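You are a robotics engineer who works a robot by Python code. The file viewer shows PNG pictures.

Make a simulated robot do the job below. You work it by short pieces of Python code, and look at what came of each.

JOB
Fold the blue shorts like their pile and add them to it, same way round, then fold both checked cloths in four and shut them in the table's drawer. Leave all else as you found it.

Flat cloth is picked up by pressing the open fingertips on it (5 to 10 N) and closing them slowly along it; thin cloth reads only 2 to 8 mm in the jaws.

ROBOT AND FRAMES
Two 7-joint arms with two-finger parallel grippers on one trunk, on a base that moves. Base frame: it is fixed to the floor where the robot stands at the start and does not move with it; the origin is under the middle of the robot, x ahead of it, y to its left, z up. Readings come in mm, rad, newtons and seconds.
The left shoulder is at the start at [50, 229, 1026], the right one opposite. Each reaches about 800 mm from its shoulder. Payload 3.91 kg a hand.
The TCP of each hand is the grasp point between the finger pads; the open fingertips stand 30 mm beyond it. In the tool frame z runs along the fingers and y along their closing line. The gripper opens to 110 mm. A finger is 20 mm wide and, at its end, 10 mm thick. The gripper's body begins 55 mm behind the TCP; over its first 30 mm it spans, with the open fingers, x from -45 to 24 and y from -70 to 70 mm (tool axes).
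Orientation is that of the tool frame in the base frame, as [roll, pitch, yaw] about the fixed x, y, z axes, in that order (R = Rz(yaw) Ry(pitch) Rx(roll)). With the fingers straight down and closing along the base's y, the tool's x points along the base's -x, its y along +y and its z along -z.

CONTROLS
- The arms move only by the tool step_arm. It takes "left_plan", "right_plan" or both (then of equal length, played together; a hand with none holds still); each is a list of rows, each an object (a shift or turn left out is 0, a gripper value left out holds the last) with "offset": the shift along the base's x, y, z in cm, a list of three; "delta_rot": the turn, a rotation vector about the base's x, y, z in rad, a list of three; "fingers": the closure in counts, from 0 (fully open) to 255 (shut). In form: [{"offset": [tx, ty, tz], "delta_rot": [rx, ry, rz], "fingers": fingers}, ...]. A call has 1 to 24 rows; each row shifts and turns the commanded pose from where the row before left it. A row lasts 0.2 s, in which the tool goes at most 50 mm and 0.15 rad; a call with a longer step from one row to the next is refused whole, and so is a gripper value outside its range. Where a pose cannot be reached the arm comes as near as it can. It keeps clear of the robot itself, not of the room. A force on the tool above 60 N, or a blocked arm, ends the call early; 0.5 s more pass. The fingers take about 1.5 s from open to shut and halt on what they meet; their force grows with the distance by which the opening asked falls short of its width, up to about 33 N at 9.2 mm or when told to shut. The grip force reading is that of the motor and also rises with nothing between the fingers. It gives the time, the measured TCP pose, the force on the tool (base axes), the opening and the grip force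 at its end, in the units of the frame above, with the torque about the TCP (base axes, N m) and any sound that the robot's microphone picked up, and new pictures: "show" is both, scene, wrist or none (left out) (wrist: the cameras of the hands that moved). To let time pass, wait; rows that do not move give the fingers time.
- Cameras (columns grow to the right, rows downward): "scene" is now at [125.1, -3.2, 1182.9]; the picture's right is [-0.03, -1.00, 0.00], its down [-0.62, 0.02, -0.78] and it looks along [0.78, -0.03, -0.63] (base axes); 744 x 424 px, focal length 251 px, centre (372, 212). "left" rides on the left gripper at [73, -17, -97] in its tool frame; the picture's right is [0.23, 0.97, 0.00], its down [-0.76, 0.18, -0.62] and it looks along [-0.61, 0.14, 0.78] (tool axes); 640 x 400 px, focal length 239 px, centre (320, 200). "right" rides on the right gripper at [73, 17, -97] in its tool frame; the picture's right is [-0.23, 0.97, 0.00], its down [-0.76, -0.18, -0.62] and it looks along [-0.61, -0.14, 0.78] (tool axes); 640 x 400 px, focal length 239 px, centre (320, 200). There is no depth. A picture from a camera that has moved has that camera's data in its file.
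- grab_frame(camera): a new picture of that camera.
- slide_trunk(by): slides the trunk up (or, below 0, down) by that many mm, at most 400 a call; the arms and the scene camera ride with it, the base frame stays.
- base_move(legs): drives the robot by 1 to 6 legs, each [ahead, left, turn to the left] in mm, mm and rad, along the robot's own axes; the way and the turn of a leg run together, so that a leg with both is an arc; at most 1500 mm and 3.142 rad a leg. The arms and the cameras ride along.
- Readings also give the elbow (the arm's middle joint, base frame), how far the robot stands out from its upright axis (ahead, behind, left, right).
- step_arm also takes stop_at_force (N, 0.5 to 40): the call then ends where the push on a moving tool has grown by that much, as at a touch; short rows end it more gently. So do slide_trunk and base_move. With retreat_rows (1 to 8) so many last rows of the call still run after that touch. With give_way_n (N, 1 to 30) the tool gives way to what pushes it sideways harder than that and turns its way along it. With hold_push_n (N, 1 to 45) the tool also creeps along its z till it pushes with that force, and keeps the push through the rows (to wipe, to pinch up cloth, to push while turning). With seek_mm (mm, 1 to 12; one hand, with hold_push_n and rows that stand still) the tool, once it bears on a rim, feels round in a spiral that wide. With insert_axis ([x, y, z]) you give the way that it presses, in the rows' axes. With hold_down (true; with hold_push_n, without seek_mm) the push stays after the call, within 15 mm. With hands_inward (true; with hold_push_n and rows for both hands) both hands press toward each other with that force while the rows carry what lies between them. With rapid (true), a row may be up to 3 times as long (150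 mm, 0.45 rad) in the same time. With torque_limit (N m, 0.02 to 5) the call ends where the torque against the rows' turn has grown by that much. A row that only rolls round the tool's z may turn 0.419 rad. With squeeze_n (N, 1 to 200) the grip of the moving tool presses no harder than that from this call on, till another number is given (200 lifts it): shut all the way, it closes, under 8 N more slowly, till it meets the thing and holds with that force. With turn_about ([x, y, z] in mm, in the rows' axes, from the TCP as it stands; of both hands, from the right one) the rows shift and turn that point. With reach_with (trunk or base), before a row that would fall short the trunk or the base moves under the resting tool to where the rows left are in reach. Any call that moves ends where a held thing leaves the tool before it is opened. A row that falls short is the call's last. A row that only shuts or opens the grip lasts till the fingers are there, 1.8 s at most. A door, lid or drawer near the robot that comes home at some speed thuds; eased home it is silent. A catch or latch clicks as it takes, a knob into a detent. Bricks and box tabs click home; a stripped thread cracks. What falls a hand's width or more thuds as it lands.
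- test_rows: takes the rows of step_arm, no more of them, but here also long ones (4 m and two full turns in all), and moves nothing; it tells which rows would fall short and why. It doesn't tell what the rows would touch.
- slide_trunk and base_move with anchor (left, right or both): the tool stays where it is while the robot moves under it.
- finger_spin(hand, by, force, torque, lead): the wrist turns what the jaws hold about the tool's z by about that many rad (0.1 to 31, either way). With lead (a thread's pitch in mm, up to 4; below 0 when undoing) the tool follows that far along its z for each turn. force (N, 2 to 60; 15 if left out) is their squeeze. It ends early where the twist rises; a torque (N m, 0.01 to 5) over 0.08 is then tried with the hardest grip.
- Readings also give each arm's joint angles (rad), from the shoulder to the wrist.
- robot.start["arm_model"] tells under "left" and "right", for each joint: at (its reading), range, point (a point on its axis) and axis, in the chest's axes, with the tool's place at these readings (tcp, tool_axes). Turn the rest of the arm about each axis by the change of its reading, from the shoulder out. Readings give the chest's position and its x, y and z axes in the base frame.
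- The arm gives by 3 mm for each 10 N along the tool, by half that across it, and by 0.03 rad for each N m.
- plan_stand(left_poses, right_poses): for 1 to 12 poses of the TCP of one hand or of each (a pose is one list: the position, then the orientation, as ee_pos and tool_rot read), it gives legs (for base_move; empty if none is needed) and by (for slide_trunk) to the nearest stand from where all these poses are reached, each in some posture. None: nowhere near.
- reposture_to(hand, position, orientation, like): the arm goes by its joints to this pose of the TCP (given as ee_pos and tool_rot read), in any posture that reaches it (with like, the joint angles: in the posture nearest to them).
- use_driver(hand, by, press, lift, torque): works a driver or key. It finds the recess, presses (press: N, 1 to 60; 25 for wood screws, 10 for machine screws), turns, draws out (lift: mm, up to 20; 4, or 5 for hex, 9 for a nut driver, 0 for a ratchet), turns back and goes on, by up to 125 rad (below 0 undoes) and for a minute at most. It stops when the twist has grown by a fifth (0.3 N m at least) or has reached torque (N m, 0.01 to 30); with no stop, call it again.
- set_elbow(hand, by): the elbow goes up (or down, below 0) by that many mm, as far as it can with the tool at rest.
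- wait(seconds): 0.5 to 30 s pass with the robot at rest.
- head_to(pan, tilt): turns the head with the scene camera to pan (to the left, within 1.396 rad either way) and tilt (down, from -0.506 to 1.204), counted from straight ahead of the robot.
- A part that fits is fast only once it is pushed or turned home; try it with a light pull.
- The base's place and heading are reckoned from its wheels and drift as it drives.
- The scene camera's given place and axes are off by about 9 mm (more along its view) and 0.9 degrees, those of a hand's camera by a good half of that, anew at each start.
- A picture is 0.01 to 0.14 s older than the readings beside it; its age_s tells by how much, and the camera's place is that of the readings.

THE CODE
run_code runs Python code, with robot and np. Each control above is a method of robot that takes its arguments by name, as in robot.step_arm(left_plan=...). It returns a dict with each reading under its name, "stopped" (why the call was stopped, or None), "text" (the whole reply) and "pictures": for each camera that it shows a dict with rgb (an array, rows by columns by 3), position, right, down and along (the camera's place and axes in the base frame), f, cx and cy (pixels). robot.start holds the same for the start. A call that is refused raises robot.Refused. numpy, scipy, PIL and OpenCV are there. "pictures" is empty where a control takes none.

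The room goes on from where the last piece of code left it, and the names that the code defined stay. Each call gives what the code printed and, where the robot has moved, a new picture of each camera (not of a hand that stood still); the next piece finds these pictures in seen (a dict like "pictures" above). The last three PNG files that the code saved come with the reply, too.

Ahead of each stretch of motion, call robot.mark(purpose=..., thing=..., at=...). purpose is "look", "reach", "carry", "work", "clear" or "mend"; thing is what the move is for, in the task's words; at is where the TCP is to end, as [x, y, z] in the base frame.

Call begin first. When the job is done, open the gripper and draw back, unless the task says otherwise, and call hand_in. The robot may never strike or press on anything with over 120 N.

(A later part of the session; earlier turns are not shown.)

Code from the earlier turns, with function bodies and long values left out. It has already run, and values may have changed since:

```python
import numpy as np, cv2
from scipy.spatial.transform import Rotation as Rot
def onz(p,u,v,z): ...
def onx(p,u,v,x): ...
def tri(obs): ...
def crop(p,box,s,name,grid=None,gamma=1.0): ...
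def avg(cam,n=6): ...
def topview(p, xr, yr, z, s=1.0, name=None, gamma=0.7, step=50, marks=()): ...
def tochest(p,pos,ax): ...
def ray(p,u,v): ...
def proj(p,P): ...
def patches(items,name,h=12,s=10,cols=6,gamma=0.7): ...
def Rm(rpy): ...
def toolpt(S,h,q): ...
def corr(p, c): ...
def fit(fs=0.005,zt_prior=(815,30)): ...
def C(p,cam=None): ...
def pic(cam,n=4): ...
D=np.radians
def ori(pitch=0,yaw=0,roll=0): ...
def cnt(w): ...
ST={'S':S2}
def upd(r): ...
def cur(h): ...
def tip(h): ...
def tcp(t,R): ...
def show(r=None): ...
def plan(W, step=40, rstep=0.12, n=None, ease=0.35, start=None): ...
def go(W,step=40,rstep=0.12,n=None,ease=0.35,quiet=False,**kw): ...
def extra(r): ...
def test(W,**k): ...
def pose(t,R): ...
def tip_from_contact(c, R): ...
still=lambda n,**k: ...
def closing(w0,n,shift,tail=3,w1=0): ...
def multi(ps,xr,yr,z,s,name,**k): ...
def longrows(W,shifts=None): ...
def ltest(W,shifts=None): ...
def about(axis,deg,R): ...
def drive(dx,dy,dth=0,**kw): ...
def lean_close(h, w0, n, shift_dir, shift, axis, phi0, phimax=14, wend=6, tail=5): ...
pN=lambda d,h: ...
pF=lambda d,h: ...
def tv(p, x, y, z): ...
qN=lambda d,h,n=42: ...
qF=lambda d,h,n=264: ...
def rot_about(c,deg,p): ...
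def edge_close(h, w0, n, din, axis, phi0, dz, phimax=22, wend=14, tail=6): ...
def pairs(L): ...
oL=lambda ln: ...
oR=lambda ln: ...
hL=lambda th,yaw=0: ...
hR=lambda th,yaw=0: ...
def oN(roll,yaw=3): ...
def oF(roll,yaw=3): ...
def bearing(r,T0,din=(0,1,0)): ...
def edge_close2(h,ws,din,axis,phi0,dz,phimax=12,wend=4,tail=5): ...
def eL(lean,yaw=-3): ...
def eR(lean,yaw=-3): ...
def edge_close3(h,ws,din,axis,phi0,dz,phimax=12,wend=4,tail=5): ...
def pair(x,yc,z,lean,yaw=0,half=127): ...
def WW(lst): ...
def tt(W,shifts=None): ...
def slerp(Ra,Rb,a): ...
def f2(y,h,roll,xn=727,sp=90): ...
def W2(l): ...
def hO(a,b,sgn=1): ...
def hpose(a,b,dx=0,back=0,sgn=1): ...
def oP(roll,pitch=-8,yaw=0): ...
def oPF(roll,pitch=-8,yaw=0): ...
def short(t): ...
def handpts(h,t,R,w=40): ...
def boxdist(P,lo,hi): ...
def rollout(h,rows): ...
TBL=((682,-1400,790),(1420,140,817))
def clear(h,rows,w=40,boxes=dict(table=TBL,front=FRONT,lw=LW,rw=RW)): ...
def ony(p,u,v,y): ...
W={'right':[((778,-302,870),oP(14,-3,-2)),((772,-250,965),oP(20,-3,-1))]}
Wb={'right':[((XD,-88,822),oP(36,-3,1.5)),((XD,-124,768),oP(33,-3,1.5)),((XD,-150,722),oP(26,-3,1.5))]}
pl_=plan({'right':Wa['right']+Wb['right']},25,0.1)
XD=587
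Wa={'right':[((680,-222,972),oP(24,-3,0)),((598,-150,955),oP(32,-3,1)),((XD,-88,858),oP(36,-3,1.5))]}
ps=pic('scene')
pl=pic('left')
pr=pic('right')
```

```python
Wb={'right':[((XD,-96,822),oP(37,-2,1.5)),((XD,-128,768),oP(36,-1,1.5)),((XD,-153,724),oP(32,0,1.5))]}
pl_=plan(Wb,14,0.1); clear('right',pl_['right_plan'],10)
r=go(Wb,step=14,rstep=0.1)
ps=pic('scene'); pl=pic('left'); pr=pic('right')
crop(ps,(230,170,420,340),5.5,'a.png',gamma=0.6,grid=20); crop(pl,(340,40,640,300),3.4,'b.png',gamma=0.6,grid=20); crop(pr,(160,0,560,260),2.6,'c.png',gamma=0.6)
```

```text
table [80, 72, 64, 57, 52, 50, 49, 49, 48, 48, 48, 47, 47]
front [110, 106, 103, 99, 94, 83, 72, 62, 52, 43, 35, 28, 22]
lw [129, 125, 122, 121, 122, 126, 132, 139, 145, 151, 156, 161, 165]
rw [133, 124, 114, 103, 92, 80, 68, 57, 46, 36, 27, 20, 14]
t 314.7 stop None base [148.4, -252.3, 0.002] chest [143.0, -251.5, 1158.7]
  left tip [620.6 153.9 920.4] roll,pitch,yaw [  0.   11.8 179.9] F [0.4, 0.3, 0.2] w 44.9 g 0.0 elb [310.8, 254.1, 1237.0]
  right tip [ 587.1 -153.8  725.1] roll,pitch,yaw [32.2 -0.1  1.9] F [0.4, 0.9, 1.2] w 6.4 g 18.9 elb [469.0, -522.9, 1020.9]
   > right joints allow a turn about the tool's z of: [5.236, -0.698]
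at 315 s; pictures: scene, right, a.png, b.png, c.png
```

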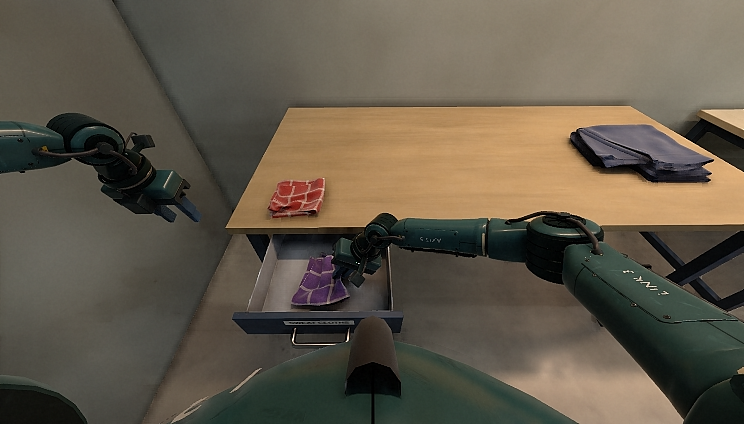

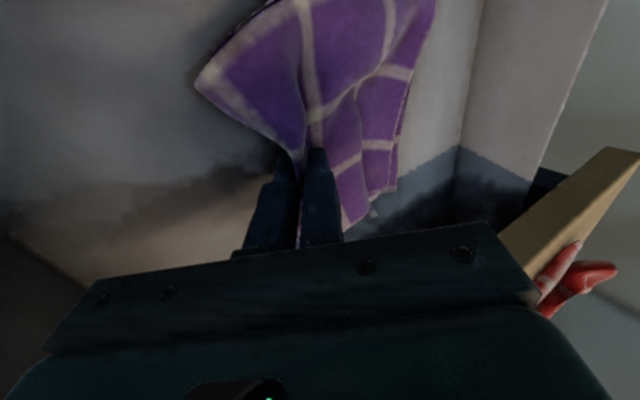

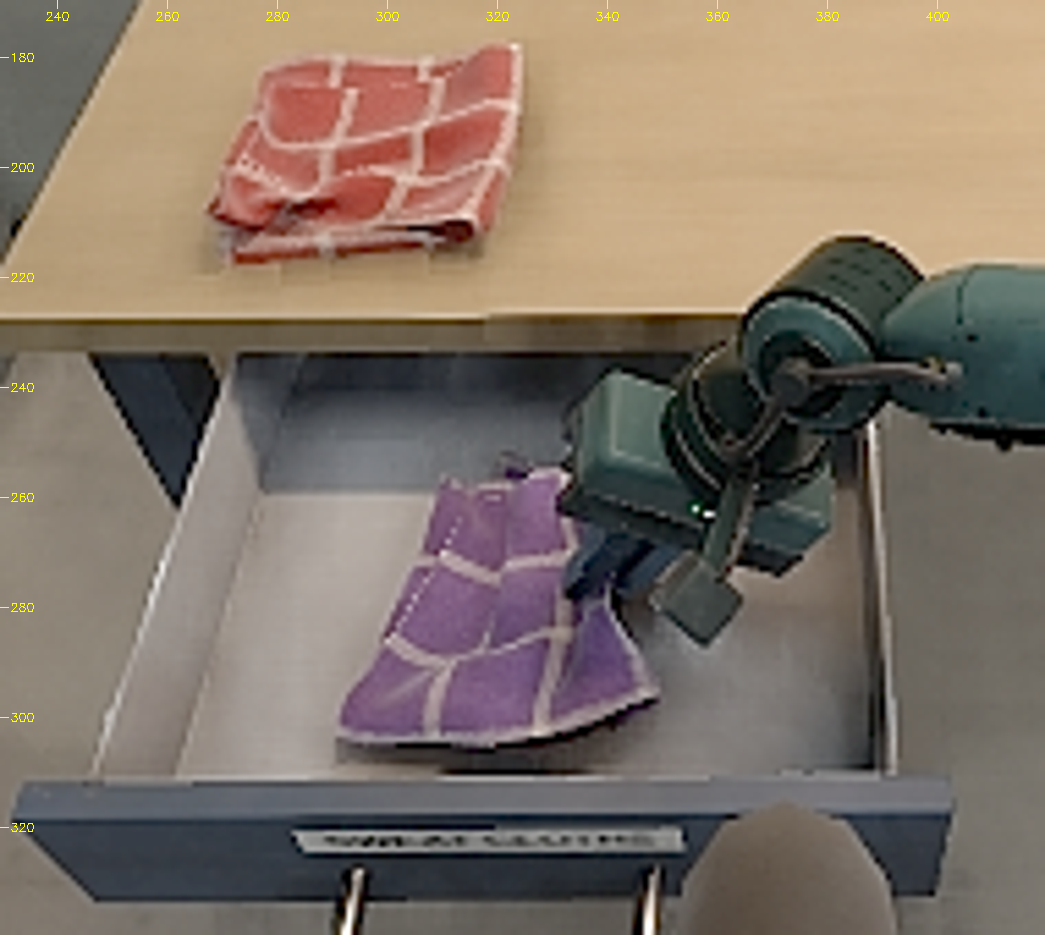

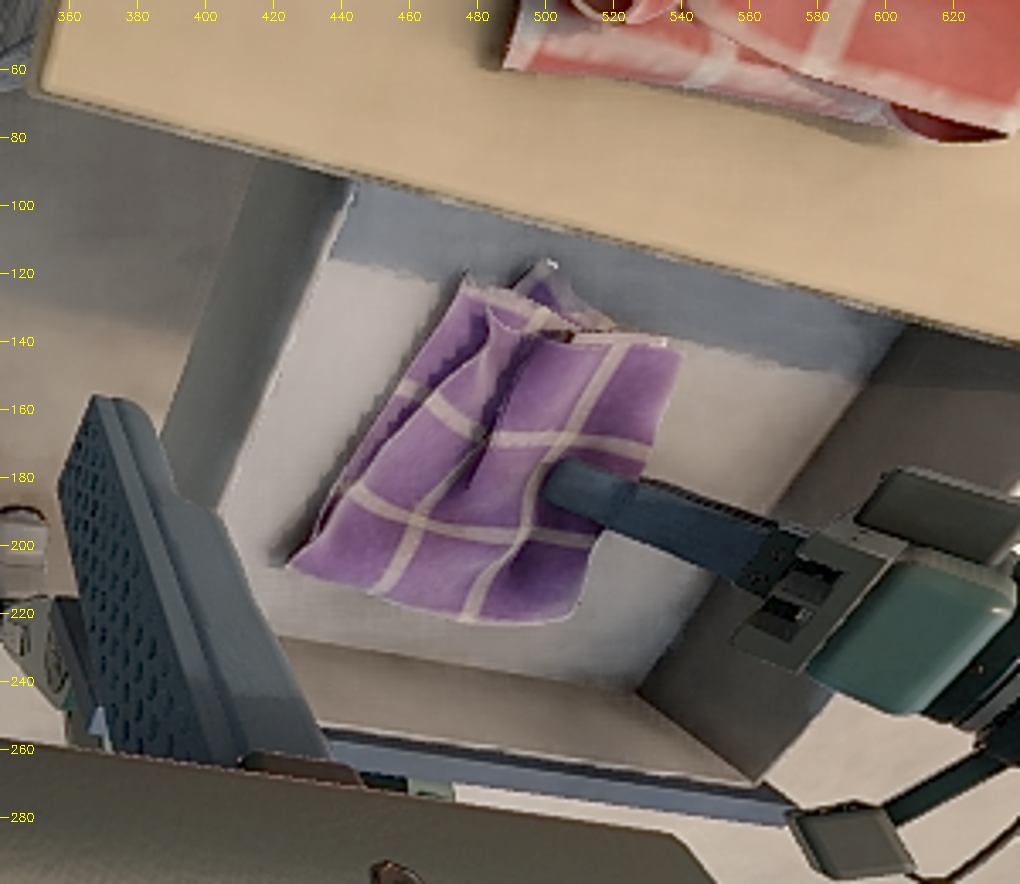

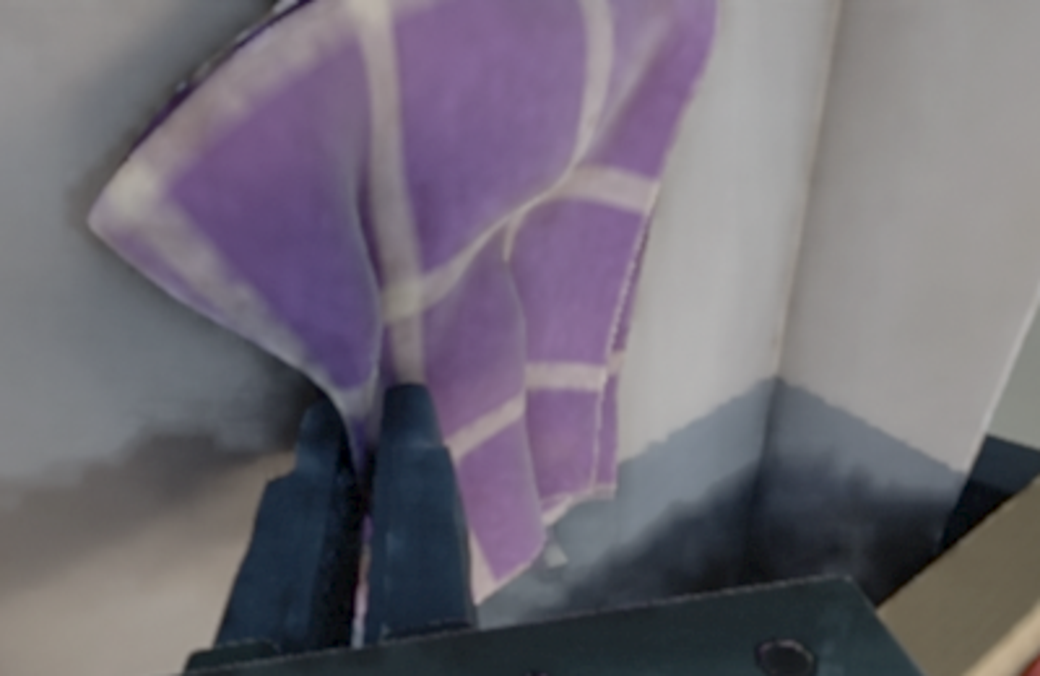

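```python
Wc={'right':[((XD,-168,727),oP(25,0,1.5)),((XD,-184,724),oP(19,0,1.5))]}
pl_=plan(Wc,10,0.07); clear('right',pl_['right_plan'],10)
robot.mark(purpose='carry',thing='purple checked cloth',at=[587,-194,752])
r=go(Wc,step=10,rstep=0.07)
ps=pic('scene'); pl=pic('left'); pr=pic('right')
crop(ps,(260,220,400,330),7,'a.png',gamma=0.6,grid=20); crop(pl,(400,90,600,260),5,'b.png',gamma=0.6,grid=20); crop(pr,(160,0,560,260),2.6,'c.png',gamma=0.6)
```

```text
table [46, 47, 47, 47, 47]
front [26, 29, 32, 32, 32]
lw [170, 173, 174, 175, 176]
rw [16, 21, 16, 12, 8]
t 316.9 stop None base [148.4, -252.3, 0.002] chest [143.3, -251.5, 1156.0]
  left tip [620.6 154.  920.4] roll,pitch,yaw [  0.   11.8 179.9] F [0.3, 0.0, 0.4] w 44.9 g 0.2 elb [309.9, 254.0, 1235.0]
  right tip [ 586.6 -182.9  723.6] roll,pitch,yaw [19.3  0.   1.4] F [0.6, 1.1, 0.2] w 6.4 g 19.6 elb [483.8, -511.1, 1048.8]
   > right joints allow a turn about the tool's z of: [5.061, -0.873]
at 317 s; pictures: scene, right, a.png, b.png, c.png
```

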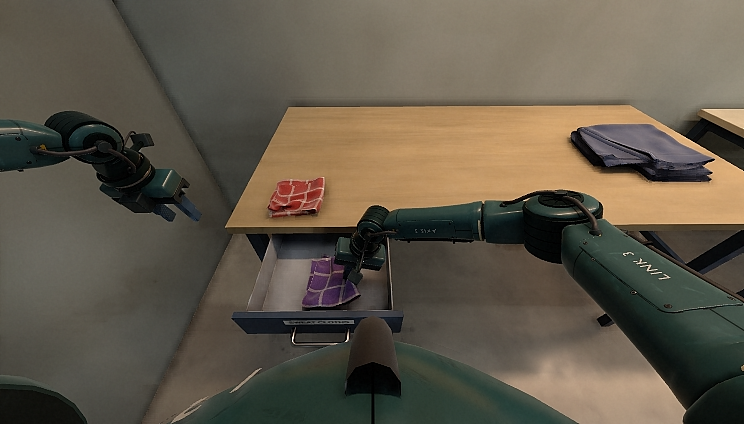

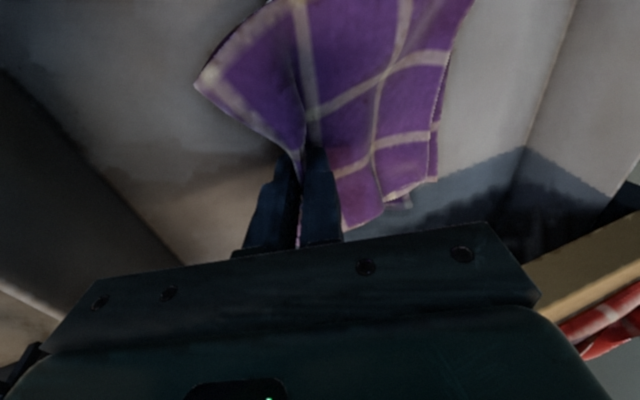

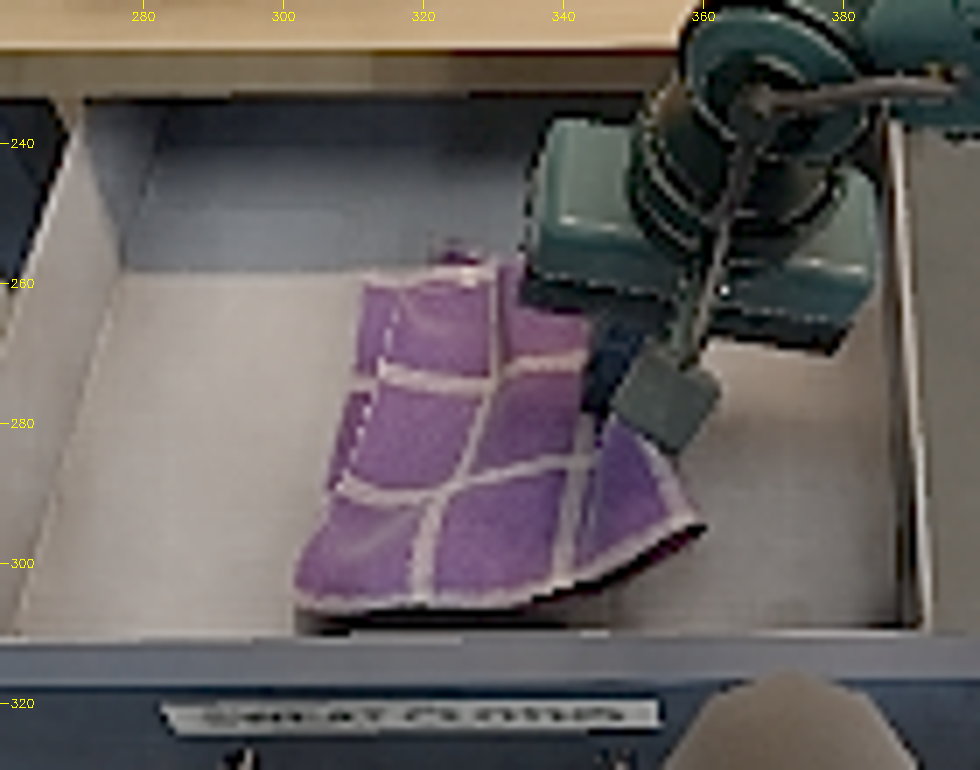

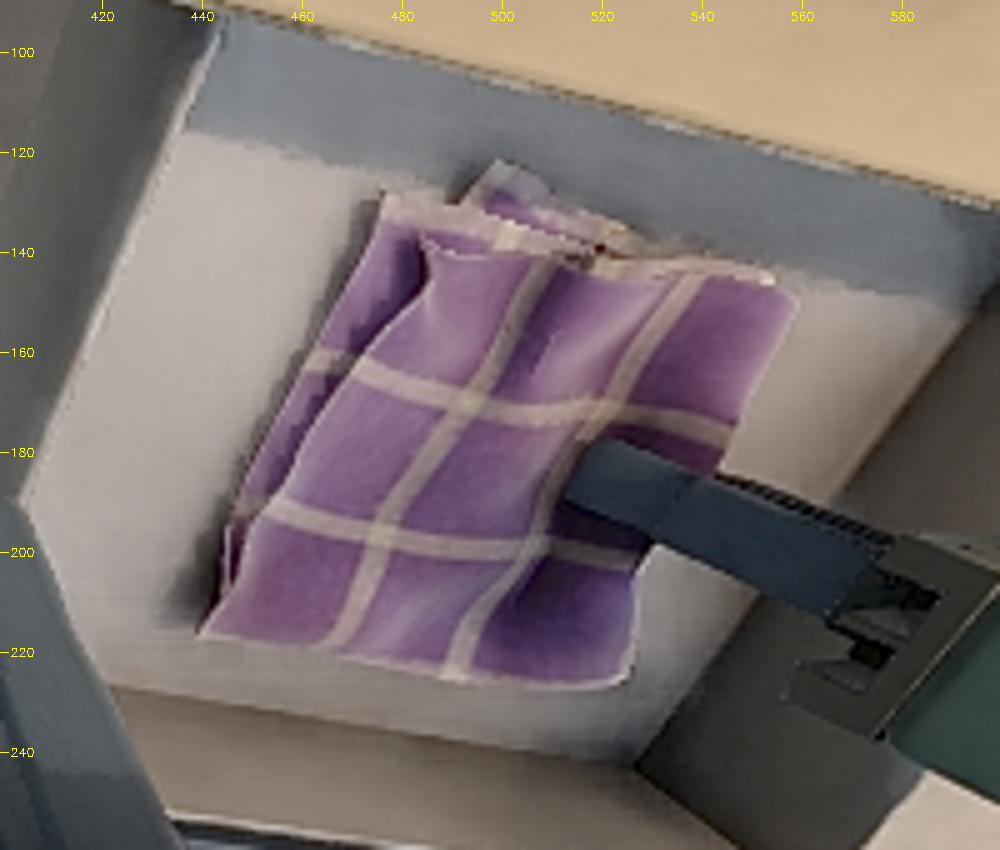

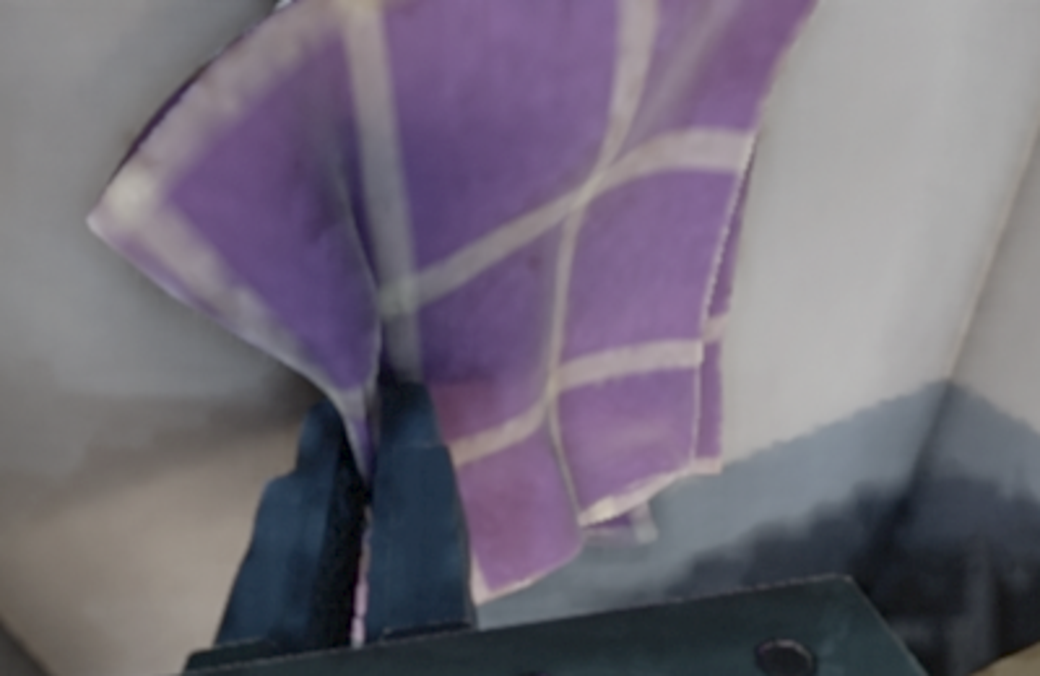

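```python
Wc={'right':[((XD,-198,722),oP(10,0,1.5))]}
pl_=plan(Wc,8,0.07); clear('right',pl_['right_plan'],10)
r=go(Wc,step=8,rstep=0.07,quiet=True)
robot.mark(purpose='clear',thing='purple checked cloth',at=[560,-400,960])
r=upd(robot.step_arm(right_plan=[dict(offset=[0,-0.5,0.2],fingers=cnt(26)),dict(offset=[0,-0.3,0.1],fingers=cnt(40))]+still(1))); print(r['right_width'],r['right_contact_force'])
Wd={'right':[((XD,-224,738),oP(6,0,1.5),40),((XD,-240,780),oP(5,0,1),40),((XD-5,-290,860),oP(3,-3,0),40),((560,-400,930),oP(0,-8,0),40)]}
pl_=plan(Wd,25,0.1); clear('right',pl_['right_plan'],40)
r=go(Wd,step=25,rstep=0.1)
ps=pic('scene'); pl=pic('left'); pr=pic('right')
crop(ps,(260,220,400,330),7,'a.png',gamma=0.6,grid=20); crop(pl,(400,90,600,260),5,'b.png',gamma=0.6,grid=20)
topview(ps,(450,760),(-330,60),716,2.6,'c.png',gamma=0.6)
```

```text
table [48, 48, 48]
front [33, 34, 35]
lw [175, 173, 172]
rw [10, 13, 16]
   > right joints allow a turn about the tool's z of: [5.061, -1.047]
40.5 [0.6, 1.3, -0.1]
table [48, 48, 54, 65, 82, 86, 91, 98, 107, 117, 128, 138, 146, 154, 160]
front [46, 58, 76, 95, 99, 102, 107, 115, 124, 131, 138, 144, 151, 159, 165]
lw [190, 199, 210, 224, 240, 259, 277, 294, 313, 333, 353, 372, 391, 408, 423]
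rw [30, 28, 22, 15, 21, 41, 61, 81, 96, 109, 121, 134, 147, 158, 169]
t 322.1 stop None base [148.4, -252.3, 0.002] chest [143.3, -251.5, 1155.8]
  left tip [620.6 154.  920.4] roll,pitch,yaw [  0.   11.8 179.9] F [0.3, 0.0, 0.3] w 44.9 g 0.0 elb [309.9, 254.0, 1235.0]
  right tip [ 560.3 -399.9  930.6] roll,pitch,yaw [-0.4 -7.9 -0. ] F [0.3, 1.1, -0.1] w 40.5 g 0.1 elb [429.9, -676.9, 1201.1]
   > right joints allow a turn about the tool's z of: [4.712, -1.047]
at 322 s; pictures: scene, right, a.png, b.png, c.png
```

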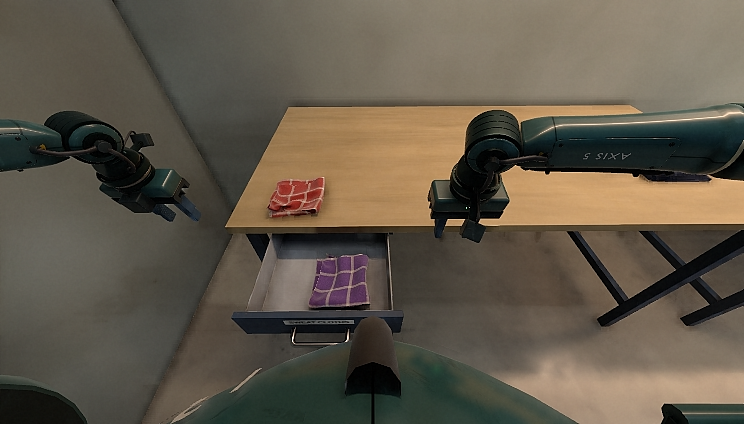

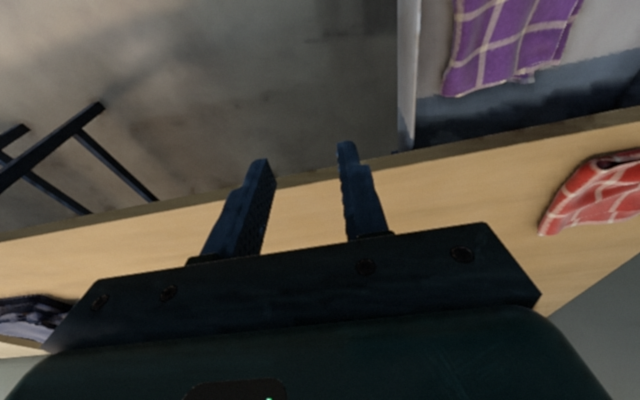

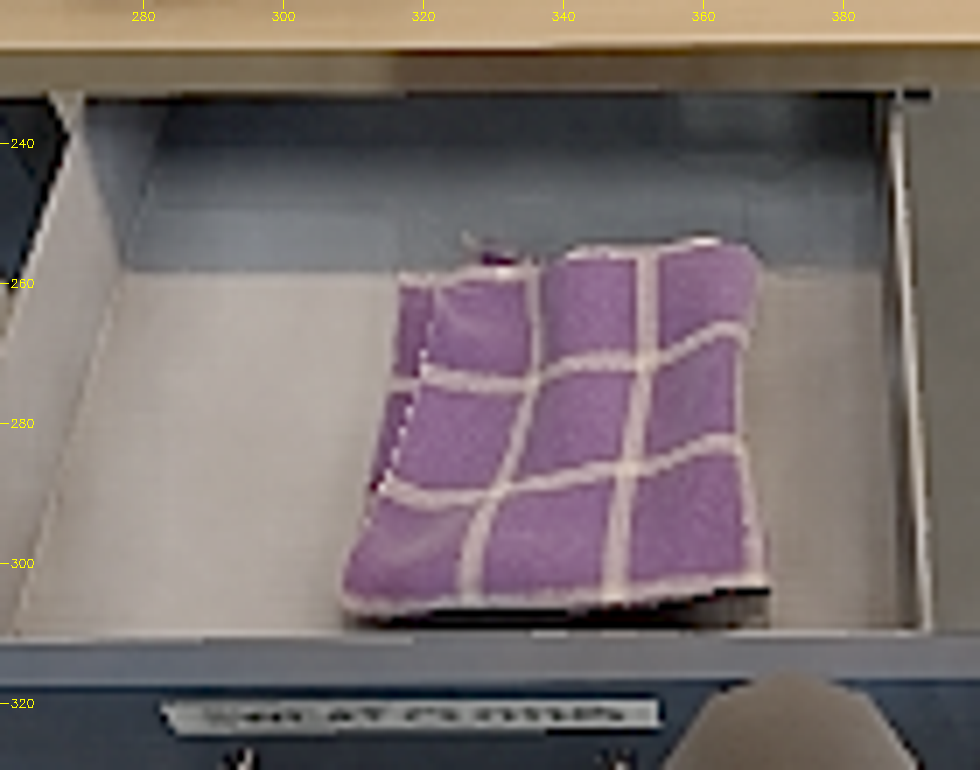

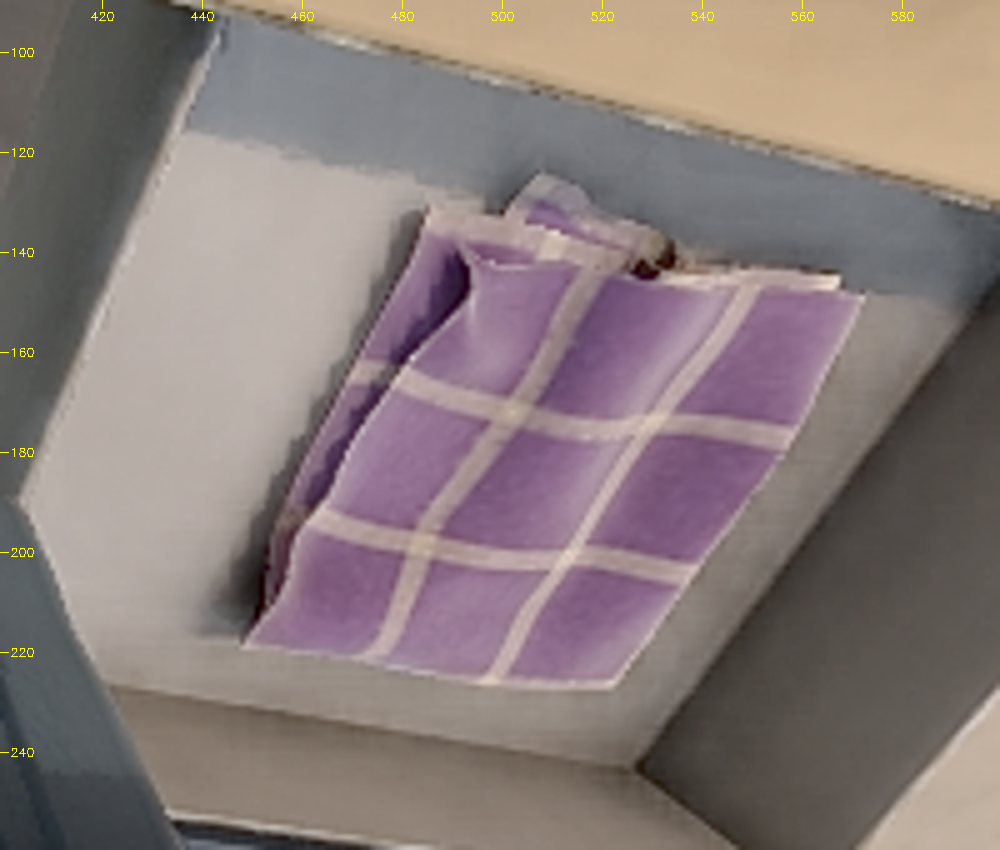

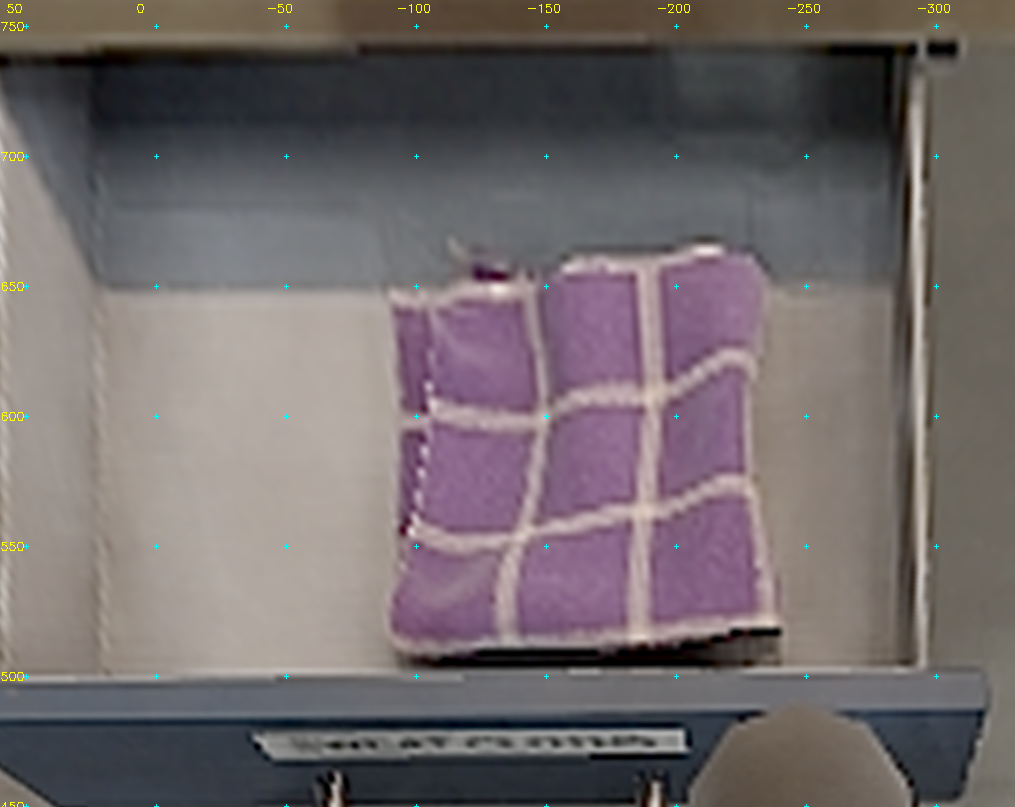

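```python
print('nose',tri([(ps,364,282.5),(pl,538,204)]),tri([(ps,364,266.5),(pl,557,177)]))
print('mid',tri([(ps,349,286.5),(pl,513.5,201)]),tri([(ps,351.5,271),(pl,530,173.5)]),tri([(ps,330.5,289.5),(pl,484,199)]),tri([(ps,335.5,273.5),(pl,501,172)]))
W={'left':[((735,10,912),oPF(3,-12,1),46),((792,-78,862),oPF(5,-12,2),48)]}
if ltest(W):
    robot.mark(purpose='reach',thing='red checked cloth',at=[787,-84,853])
    r=go(W,step=35)
    ps=pic('scene'); pl=pic('left'); pr=pic('right')
    topview(pl,(690,900),(-150,70),828,4.5,'b.png',step=20,marks=[tip('left')])
    topview(pr,(690,900),(-150,70),824,4.5,'c.png',step=20,marks=[tip('left')])
```

```text
nose (array([ 563.9, -225.3,  733.7]), [array([-0.3,  0.4]), array([ 0.9, -0.3])]) (array([ 610.7, -224.3,  734.1]), [array([-0.1,  0.3]), array([ 0.7, -0.2])])
mid (array([ 557.9, -188.1,  726.9]), [array([ 0.1, -0.1]), array([-0.2,  0.1])]) (array([ 604.9, -191.1,  722.4]), [array([-0.,  0.]), array([0., 0.])]) (array([ 551. , -141.4,  723.5]), [array([-0.,  0.]), array([ 0.1, -0. ])]) (array([ 598.1, -148. ,  719.2]), [array([-0.2,  0.3]), array([ 0.8, -0.3])])
left hand would fall short: row 1, 2 (row 1: joint 1, 2 at its end (1 is at the shoulder); short by 8.0 mm and 0.0 rad; another posture of the arm reaches the last pose; with reach_with the robot looks for a place from which the rows are in reach)
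at 322 s; pictures: scene
```

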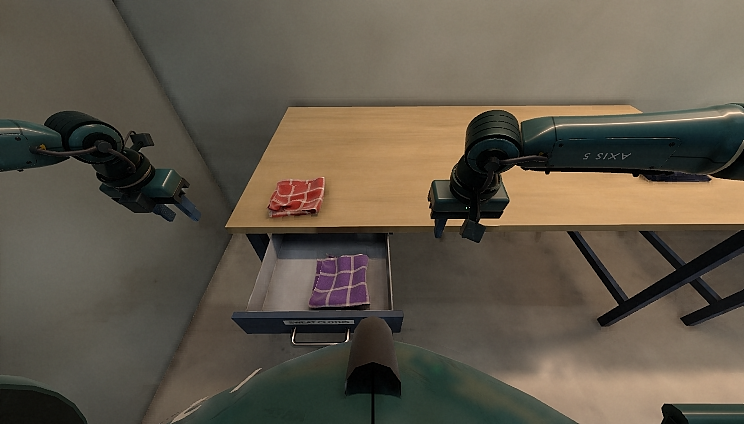

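```python
S=ST['S']; print([k for k in S.keys()])
for k in S:
    if 'joint' in k: print(k,S[k])
am=robot.start['arm_model']; print(am['left'])
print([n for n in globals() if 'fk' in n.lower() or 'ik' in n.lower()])
```

```text
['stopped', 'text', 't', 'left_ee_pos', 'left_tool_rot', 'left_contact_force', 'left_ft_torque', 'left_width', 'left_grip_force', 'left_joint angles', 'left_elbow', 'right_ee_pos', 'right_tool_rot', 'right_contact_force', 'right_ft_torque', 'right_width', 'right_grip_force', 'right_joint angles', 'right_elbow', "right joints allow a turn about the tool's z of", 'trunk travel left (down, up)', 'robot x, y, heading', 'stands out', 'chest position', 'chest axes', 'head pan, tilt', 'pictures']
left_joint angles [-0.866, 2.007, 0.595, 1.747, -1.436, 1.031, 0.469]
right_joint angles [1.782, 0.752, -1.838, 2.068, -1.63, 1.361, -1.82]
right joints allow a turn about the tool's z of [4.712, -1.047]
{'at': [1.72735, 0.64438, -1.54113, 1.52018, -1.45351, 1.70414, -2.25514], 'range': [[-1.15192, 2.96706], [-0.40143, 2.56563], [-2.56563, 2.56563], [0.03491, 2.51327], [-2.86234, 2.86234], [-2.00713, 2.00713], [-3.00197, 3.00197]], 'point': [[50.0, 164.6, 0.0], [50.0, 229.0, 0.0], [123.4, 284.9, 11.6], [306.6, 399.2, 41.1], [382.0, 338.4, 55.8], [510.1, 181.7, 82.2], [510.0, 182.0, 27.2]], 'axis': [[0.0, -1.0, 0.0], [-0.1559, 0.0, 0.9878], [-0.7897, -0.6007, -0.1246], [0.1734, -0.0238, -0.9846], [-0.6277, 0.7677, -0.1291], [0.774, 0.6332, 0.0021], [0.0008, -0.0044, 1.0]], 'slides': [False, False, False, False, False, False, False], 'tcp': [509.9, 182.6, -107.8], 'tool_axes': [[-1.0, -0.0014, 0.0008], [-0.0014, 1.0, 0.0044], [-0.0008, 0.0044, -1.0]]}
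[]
at 322 s; pictures: none, as the robot has not moved
```

```python
from scipy.optimize import least_squares
def fk(h,q):
    m=am[h]; R=np.eye(3); t=np.zeros(3); pts=[]
    for i in range(7):
        p=np.array(m['point'][i]); pts.append(R@p+t)
        Ri=Rot.from_rotvec(np.array(m['axis'][i])/np.linalg.norm(m['axis'][i])*(q[i]-m['at'][i])).as_matrix()
        t=R@(p-Ri@p)+t; R=R@Ri
    Cp=np.array(ST['S']['chest position']); CA=np.array(ST['S']['chest axes']).reshape(3,3).T
    return CA@(R@np.array(m['tcp'])+t)+Cp, CA@R@np.array(m['tool_axes']).T, [CA@p+Cp for p in pts]
q0=np.array(S['left_joint angles']); p,R,pts=fk('left',q0); print(p,cur('left')[0],pts[3],np.abs(R-cur('left')[1]).max())
def ik(h,t,R,qs,wq=0.02):
    lo,hi=np.array(am[h]['range']).T; P=tcp(np.array(t,float),R)
    f=lambda q:np.r_[(fk(h,q)[0]-P)/10,Rot.from_matrix(fk(h,q)[1]@R.T).as_rotvec()*30,wq*(q-qs)]
    s=least_squares(f,np.clip(qs,lo+1e-3,hi-1e-3),bounds=(lo,hi)); return s.x,np.linalg.norm(s.fun[:6])
for qs in([1.7,0.5,-1.5,1.0,-1.4,1.3,0.8],[1.0,0.5,-0.8,1.0,-1.8,1.3,0.8],[1.3,0.5,-1.1,1.0,-1.6,1.3,0.8]):
    q1,e=ik('left',(785,-70,900),oPF(5,-12,2),np.array(qs)); print(np.round(q1,2).tolist(),round(e,3),fk('left',q1)[2][3])
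    for a in np.linspace(0,1,7):
        p,R,pts=fk('left',q0+(q1-q0)*a); print('   ',np.round(p+30*R[:,2]),np.round(R[:,2],2).tolist(),np.round(pts[3]))
```

```text
[614.9 154.2 949.5] [614.5 154.  949.8] [ 310.1  254.2 1234.6] 0.0012709348324044245
[1.59, 0.36, -1.76, 1.01, -1.66, 1.31, 0.7] 0.0 [ 489.2   69.9 1157. ]
    [621. 154. 920.] [0.21, -0.0, -0.98] [ 310.  254. 1235.]
    [574. 281. 905.] [0.23, 0.01, -0.97] [ 233.  283. 1196.]
    [544. 291. 828.] [0.21, -0.13, -0.97] [ 209.  285. 1116.]
    [575. 202. 757.] [0.15, -0.32, -0.94] [ 252.  261. 1043.]
    [641.  74. 744.] [0.06, -0.39, -0.92] [ 341.  213. 1018.]
    [711. -28. 792.] [0.03, -0.25, -0.97] [ 435.  147. 1060.]
    [785. -70. 900.] [0.2, 0.09, -0.97] [ 489.   70. 1157.]
[1.3, 0.33, -1.16, 1.01, -2.15, 1.58, 0.61] 0.0 [ 482.7   62.2 1083.9]
    [621. 154. 920.] [0.21, -0.0, -0.98] [ 310.  254. 1235.]
    [583. 291. 921.] [0.24, 0.08, -0.97] [ 235.  283. 1194.]
    [548. 329. 857.] [0.21, 0.01, -0.98] [ 206.  285. 1116.]
    [569. 271. 780.] [0.16, -0.14, -0.98] [ 238.  261. 1037.]
    [638. 155. 752.] [0.1, -0.22, -0.97] [317. 212. 995.]
    [718.  30. 794.] [0.08, -0.15, -0.99] [ 412.  144. 1011.]
    [785. -70. 900.] [0.2, 0.09, -0.97] [ 483.   62. 1084.]
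[1.42, 0.37, -1.42, 1.01, -1.94, 1.47, 0.67] 0.0 [ 486.1   70.7 1115. ]
    [621. 154. 920.] [0.21, -0.0, -0.98] [ 310.  254. 1235.]
    [579. 287. 915.] [0.24, 0.05, -0.97] [ 235.  283. 1196.]
    [547. 314. 846.] [0.21, -0.05, -0.98] [ 208.  286. 1118.]
    [572. 244. 771.] [0.16, -0.21, -0.96] [ 243.  262. 1042.]
    [640. 124. 750.] [0.08, -0.29, -0.95] [ 326.  215. 1006.]
    [716.   8. 795.] [0.06, -0.19, -0.98] [ 421.  149. 1033.]
    [785. -70. 900.] [0.2, 0.09, -0.97] [ 486.   71. 1115.]
at 322 s; pictures: none, as the robot has not moved
```

```python
b0=np.array(ST['S']['robot x, y, heading'][:2])
def hOR(a,b,sgn=1):
    # right hand: from the right, pointing forward-left; sgn=1 camera on forward/right side, -1 on the robot/left side
    e=np.array([np.cos(D(a)),0,-np.sin(D(a))]); z=np.cos(D(b))*e+np.sin(D(b))*np.array([0,1,0]); x=sgn*(np.sin(D(b))*e-np.cos(D(b))*np.array([0,1,0]))
    return np.stack([x,np.cross(z,x),z],1)
for bx,by in[(150,-160),(150,-130),(150,-100),(175,-130)]:
    s=tuple(np.array([bx,by])-b0); pt=-5
    rr=[((790,-80,870),oP(5,pt)),((790,-80,822),oP(5,pt)),((790,-62,822),oP(13,pt)),((785,-10,965),oP(20,pt)),((600,-60,955),oP(30,pt)),((587,-90,858),oP(34,-2)),((587,-195,735),oP(15,0))]
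    print(bx,by,short(tt({'right':rr},[s]*7)))
```

```text
150 -160 right hand would fall short: row 1, 2, 3, 4 (row 1: the arm is stretched; short by 40.0 mm and 0.017 rad; another posture of the arm reaches the last 
150 -130 right hand would fall short: row 1, 2, 3, 4 (row 1: the arm is stretched; short by 25.0 mm and 0.0 rad; another posture of the arm reaches the last po
150 -100 right hand would fall short: row 1, 2, 3, 4 (row 1: the arm is stretched; short by 12.0 mm and 0.0 rad; another posture of the arm reaches the last po
175 -130 right hand would fall short: row 2, 3 (row 2: the arm is stretched; short by 46.0 mm and 0.0 rad; another posture of the arm reaches the last pose; wi
at 322 s; pictures: scene
```

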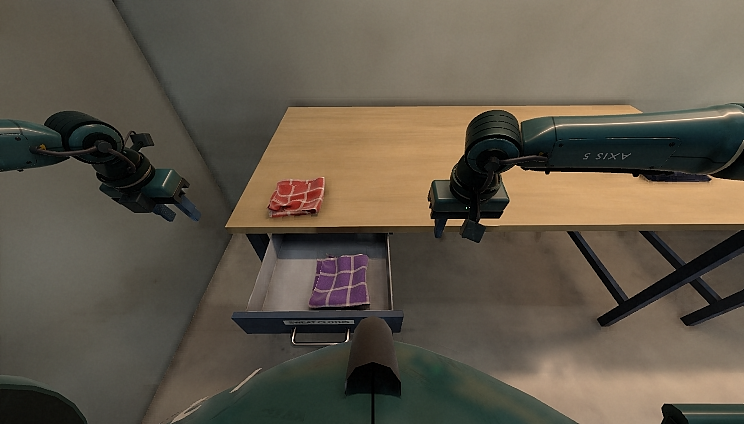

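```python
print(S['stands out'])
def hposeR(a,b,sgn,dx,y=-150,back=0):
    R=hOR(a,b,sgn); return (np.array([660+dx,y+0.029*dx,732])+R[:,2]*(18-back),R)
for bx,by in[(160,-70),(160,-20),(150,20)]:
    s=tuple(np.array([bx,by])-b0); pt=-6
    rr=[((790,-80,870),oP(5,pt)),((790,-80,822),oP(5,pt)),((790,-62,822),oP(13,pt)),((785,-10,965),oP(20,pt)),((600,-60,955),oP(30,pt)),((587,-90,858),oP(34,-2)),((587,-195,735),oP(15,0)),((570,-260,880),oP(0,0))]
    print(bx,by,short(tt({'right':rr},[s]*8)))
    for a,b,sg in[(40,0,-1),(40,15,-1),(35,30,-1),(50,10,-1)]:
        l=rr+[hposeR(a,b,sg,-238,back=60),hposeR(a,b,sg,-238),hposeR(a,b,sg,-120),hposeR(a,b,sg,0)]
        print('    ',a,b,sg,short(tt({'right':l},[s]*len(l))))
    for pit,yw in[(-55,30),(-60,0),(-45,45)]:
        R=ori(pit,yw); l=rr+[((425,-275,790),R),((450,-265,740),R),((570,-262,740),R),((688,-258,740),R)]
        print('    push',pit,yw,short(tt({'right':l},[s]*len(l))))
```

```text
[550.0, 300.0, 580.0, 490.0]
160 -70 ok
     40 0 -1 right hand would fall short: row 9, 10, 11, 12 (row 9: joint 4, 5 at its end (1 is at the shoulder); short by 110.0 mm and 0.716 rad; another posture 
     40 15 -1 right hand would fall short: row 9, 10, 11, 12 (row 9: joint 4, 5 at its end (1 is at the shoulder); short by 101.0 mm and 0.663 rad; another posture 
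     35 30 -1 right hand would fall short: row 9, 10 (row 9: the arm would meet the robot's body; short by 15.0 mm and 0.105 rad; another posture of the arm reaches
     50 10 -1 right hand would fall short: row 9, 10, 11, 12 (row 9: joint 4, 5 at its end (1 is at the shoulder); short by 79.0 mm and 0.524 rad; another posture o
    push -55 30 right hand would fall short: row 9, 10 (row 9: joint 4, 5 at its end (1 is at the shoulder); short by 75.0 mm and 0.419 rad; another posture of the ar
    push -60 0 right hand would fall short: row 9, 10, 11, 12 (row 9: joint 4 at its end (1 is at the shoulder); short by 96.0 mm and 0.506 rad; another posture of t
    push -45 45 right hand would fall short: row 9 (row 9: joint 5 at its end (1 is at the shoulder); short by 34.0 mm and 0.192 rad; another posture of the arm reach
160 -20 ok
     40 0 -1 right hand would fall short: row 9, 10, 11, 12 (row 9: joint 4, 5 at its end (1 is at the shoulder); short by 117.0 mm and 0.785 rad; another posture 
     40 15 -1 right hand would fall short: row 9, 10, 11, 12 (row 9: the arm would meet the robot's body; short by 7.0 mm and 0.035 rad; another posture of the arm 
     35 30 -1 right hand would fall short: row 9 (row 9: the arm would meet the robot's body; short by 12.0 mm and 0.07 rad; another posture of the arm reaches the 
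     50 10 -1 right hand would fall short: row 9, 10, 11, 12 (row 9: joint 4, 5 at its end (1 is at the shoulder); short by 83.0 mm and 0.559 rad; another posture o
    push -55 30 right hand would fall short: row 9 (row 9: joint 4, 5 at its end (1 is at the shoulder); short by 70.0 mm and 0.384 rad; another posture of the arm re
    push -60 0 right hand would fall short: row 9, 10, 11, 12 (row 9: joint 4 at its end (1 is at the shoulder); short by 96.0 mm and 0.506 rad; another posture of t
    push -45 45 right hand would fall short: row 10, 11, 12 (row 10: joint 3, 5 at its end (1 is at the shoulder); short by 58.0 mm and 0.0 rad; another posture of th
150 20 ok
     40 0 -1 right hand would fall short: row 9, 10, 11, 12 (row 9: joint 4, 5 at its end (1 is at the shoulder); short by 95.0 mm and 0.628 rad; another posture o
     40 15 -1 ok
     35 30 -1 ok
     50 10 -1 right hand would fall short: row 9, 10, 11, 12 (row 9: the arm would meet the robot's body; short by 13.0 mm and 0.087 rad; another posture of the arm
    push -55 30 right hand would fall short: row 9, 10, 11, 12 (row 9: joint 3, 5 at its end (1 is at the shoulder); short by 48.0 mm and 0.262 rad; another posture o
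    push -60 0 right hand would fall short: row 9, 10, 11, 12 (row 9: joint 4, 5 at its end (1 is at the shoulder); short by 86.0 mm and 0.454 rad; another posture o
    push -45 45 right hand would fall short: row 10, 11 (row 10: joint 3, 5 at its end (1 is at the shoulder); short by 28.0 mm and 0.0 rad; another posture of the ar
at 322 s; pictures: scene
```

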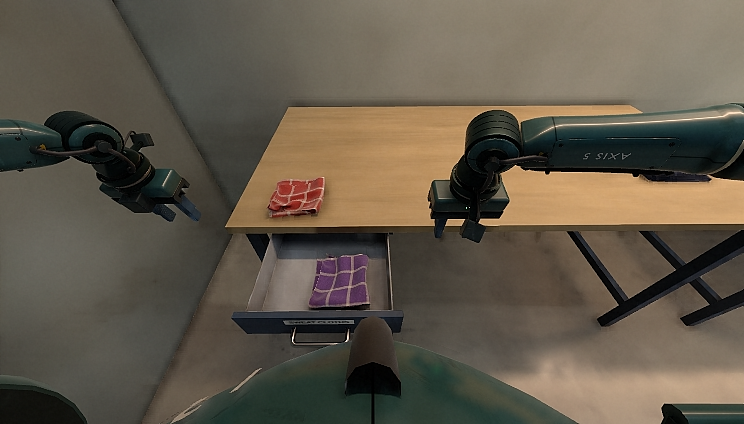

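```python
print('wall foot',onz(ps,142,410,0),onz(ps,190,315,0),onz(ps,220,262,0))
for a,b in[(35,30),(30,35),(25,40),(30,30)]:
    t,R=hposeR(a,b,-1,0,y=-140); P=handpts('right',t,R,30)
    s=tuple(np.array([148,-10])-b0)
    l=rr+[((460,-230,870),slerp(oP(0,0),R,0.5)),hposeR(a,b,-1,-238,-140,45),hposeR(a,b,-1,-238,-140),hposeR(a,b,-1,-120,-140),hposeR(a,b,-1,0,-140)]
    print(a,b,round(boxdist(P,*TBL)),round(P[P[:,2]<790][:,0].max()),short(tt({'right':l},[s]*len(l))))
```

```text
wall foot [382.7 709.4   0. ] [775.  711.4   0. ] [1099.5  693.1    0. ]
35 30 11 691 ok
30 35 12 690 ok
25 40 13 689 ok
30 30 18 690 right hand would fall short: row 11 (row 11: the arm would meet the robot's body; short by 33.0 mm and 0.0 rad; another posture of the arm reaches the
at 322 s; pictures: scene
```

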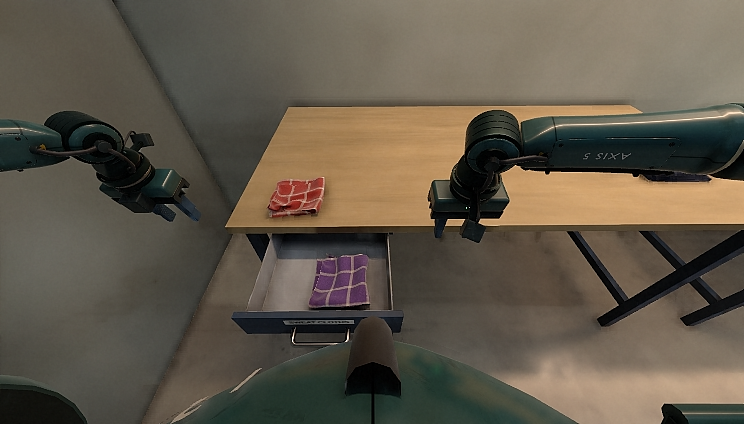

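```python
robot.mark(purpose='reach',thing='red checked cloth',at=[788,-84,895])
r=drive(0,242)
ps=pic('scene'); topview(ps,(660,920),(-200,120),826,3,'c.png',step=20)
W={'right':[((700,-115,915),oP(3,-7,1),44),((791,-82,866),oP(5,-6,1),48)]}
if not r['stopped'] and ltest(W):
    r=go(W,step=35)
    pr=pic('right'); topview(pr,(690,900),(-150,70),826,4.5,'b.png',step=20,marks=[tip('right')])
```

```text
t 324.9 stop None base [139.7, -10.2, 0.003] chest [142.8, -12.3, 1156.0]
  left tip [621.7 391.8 920.9] roll,pitch,yaw [  0.   11.9 179.7] F [0.6, 0.2, 0.4] w 44.9 g 0.0 elb [311.0, 493.0, 1235.0]
  right tip [ 559.7 -161.6  930.3] roll,pitch,yaw [-0.4 -7.9 -0.3] F [0.4, 0.4, 0.4] w 40.5 g 0.0 elb [428.8, -438.2, 1201.1]
every row is in reach
t 327.6 stop None base [139.7, -9.8, 0.003] chest [143.1, -11.5, 1155.9]
  left tip [621.6 392.5 920.4] roll,pitch,yaw [  0.   11.8 179.7] F [0.3, 0.1, 0.2] w 44.9 g 0.1 elb [310.9, 493.9, 1234.9]
  right tip [791.2 -82.1 865.7] roll,pitch,yaw [ 5.1 -6.1  0.5] F [0.2, 0.7, 0.0] w 46.5 g 0.1 elb [502.0, -235.1, 1127.0]
   > right joints allow a turn about the tool's z of: [5.585, -0.349]
at 328 s; pictures: scene, right, left, c.png, b.png
```

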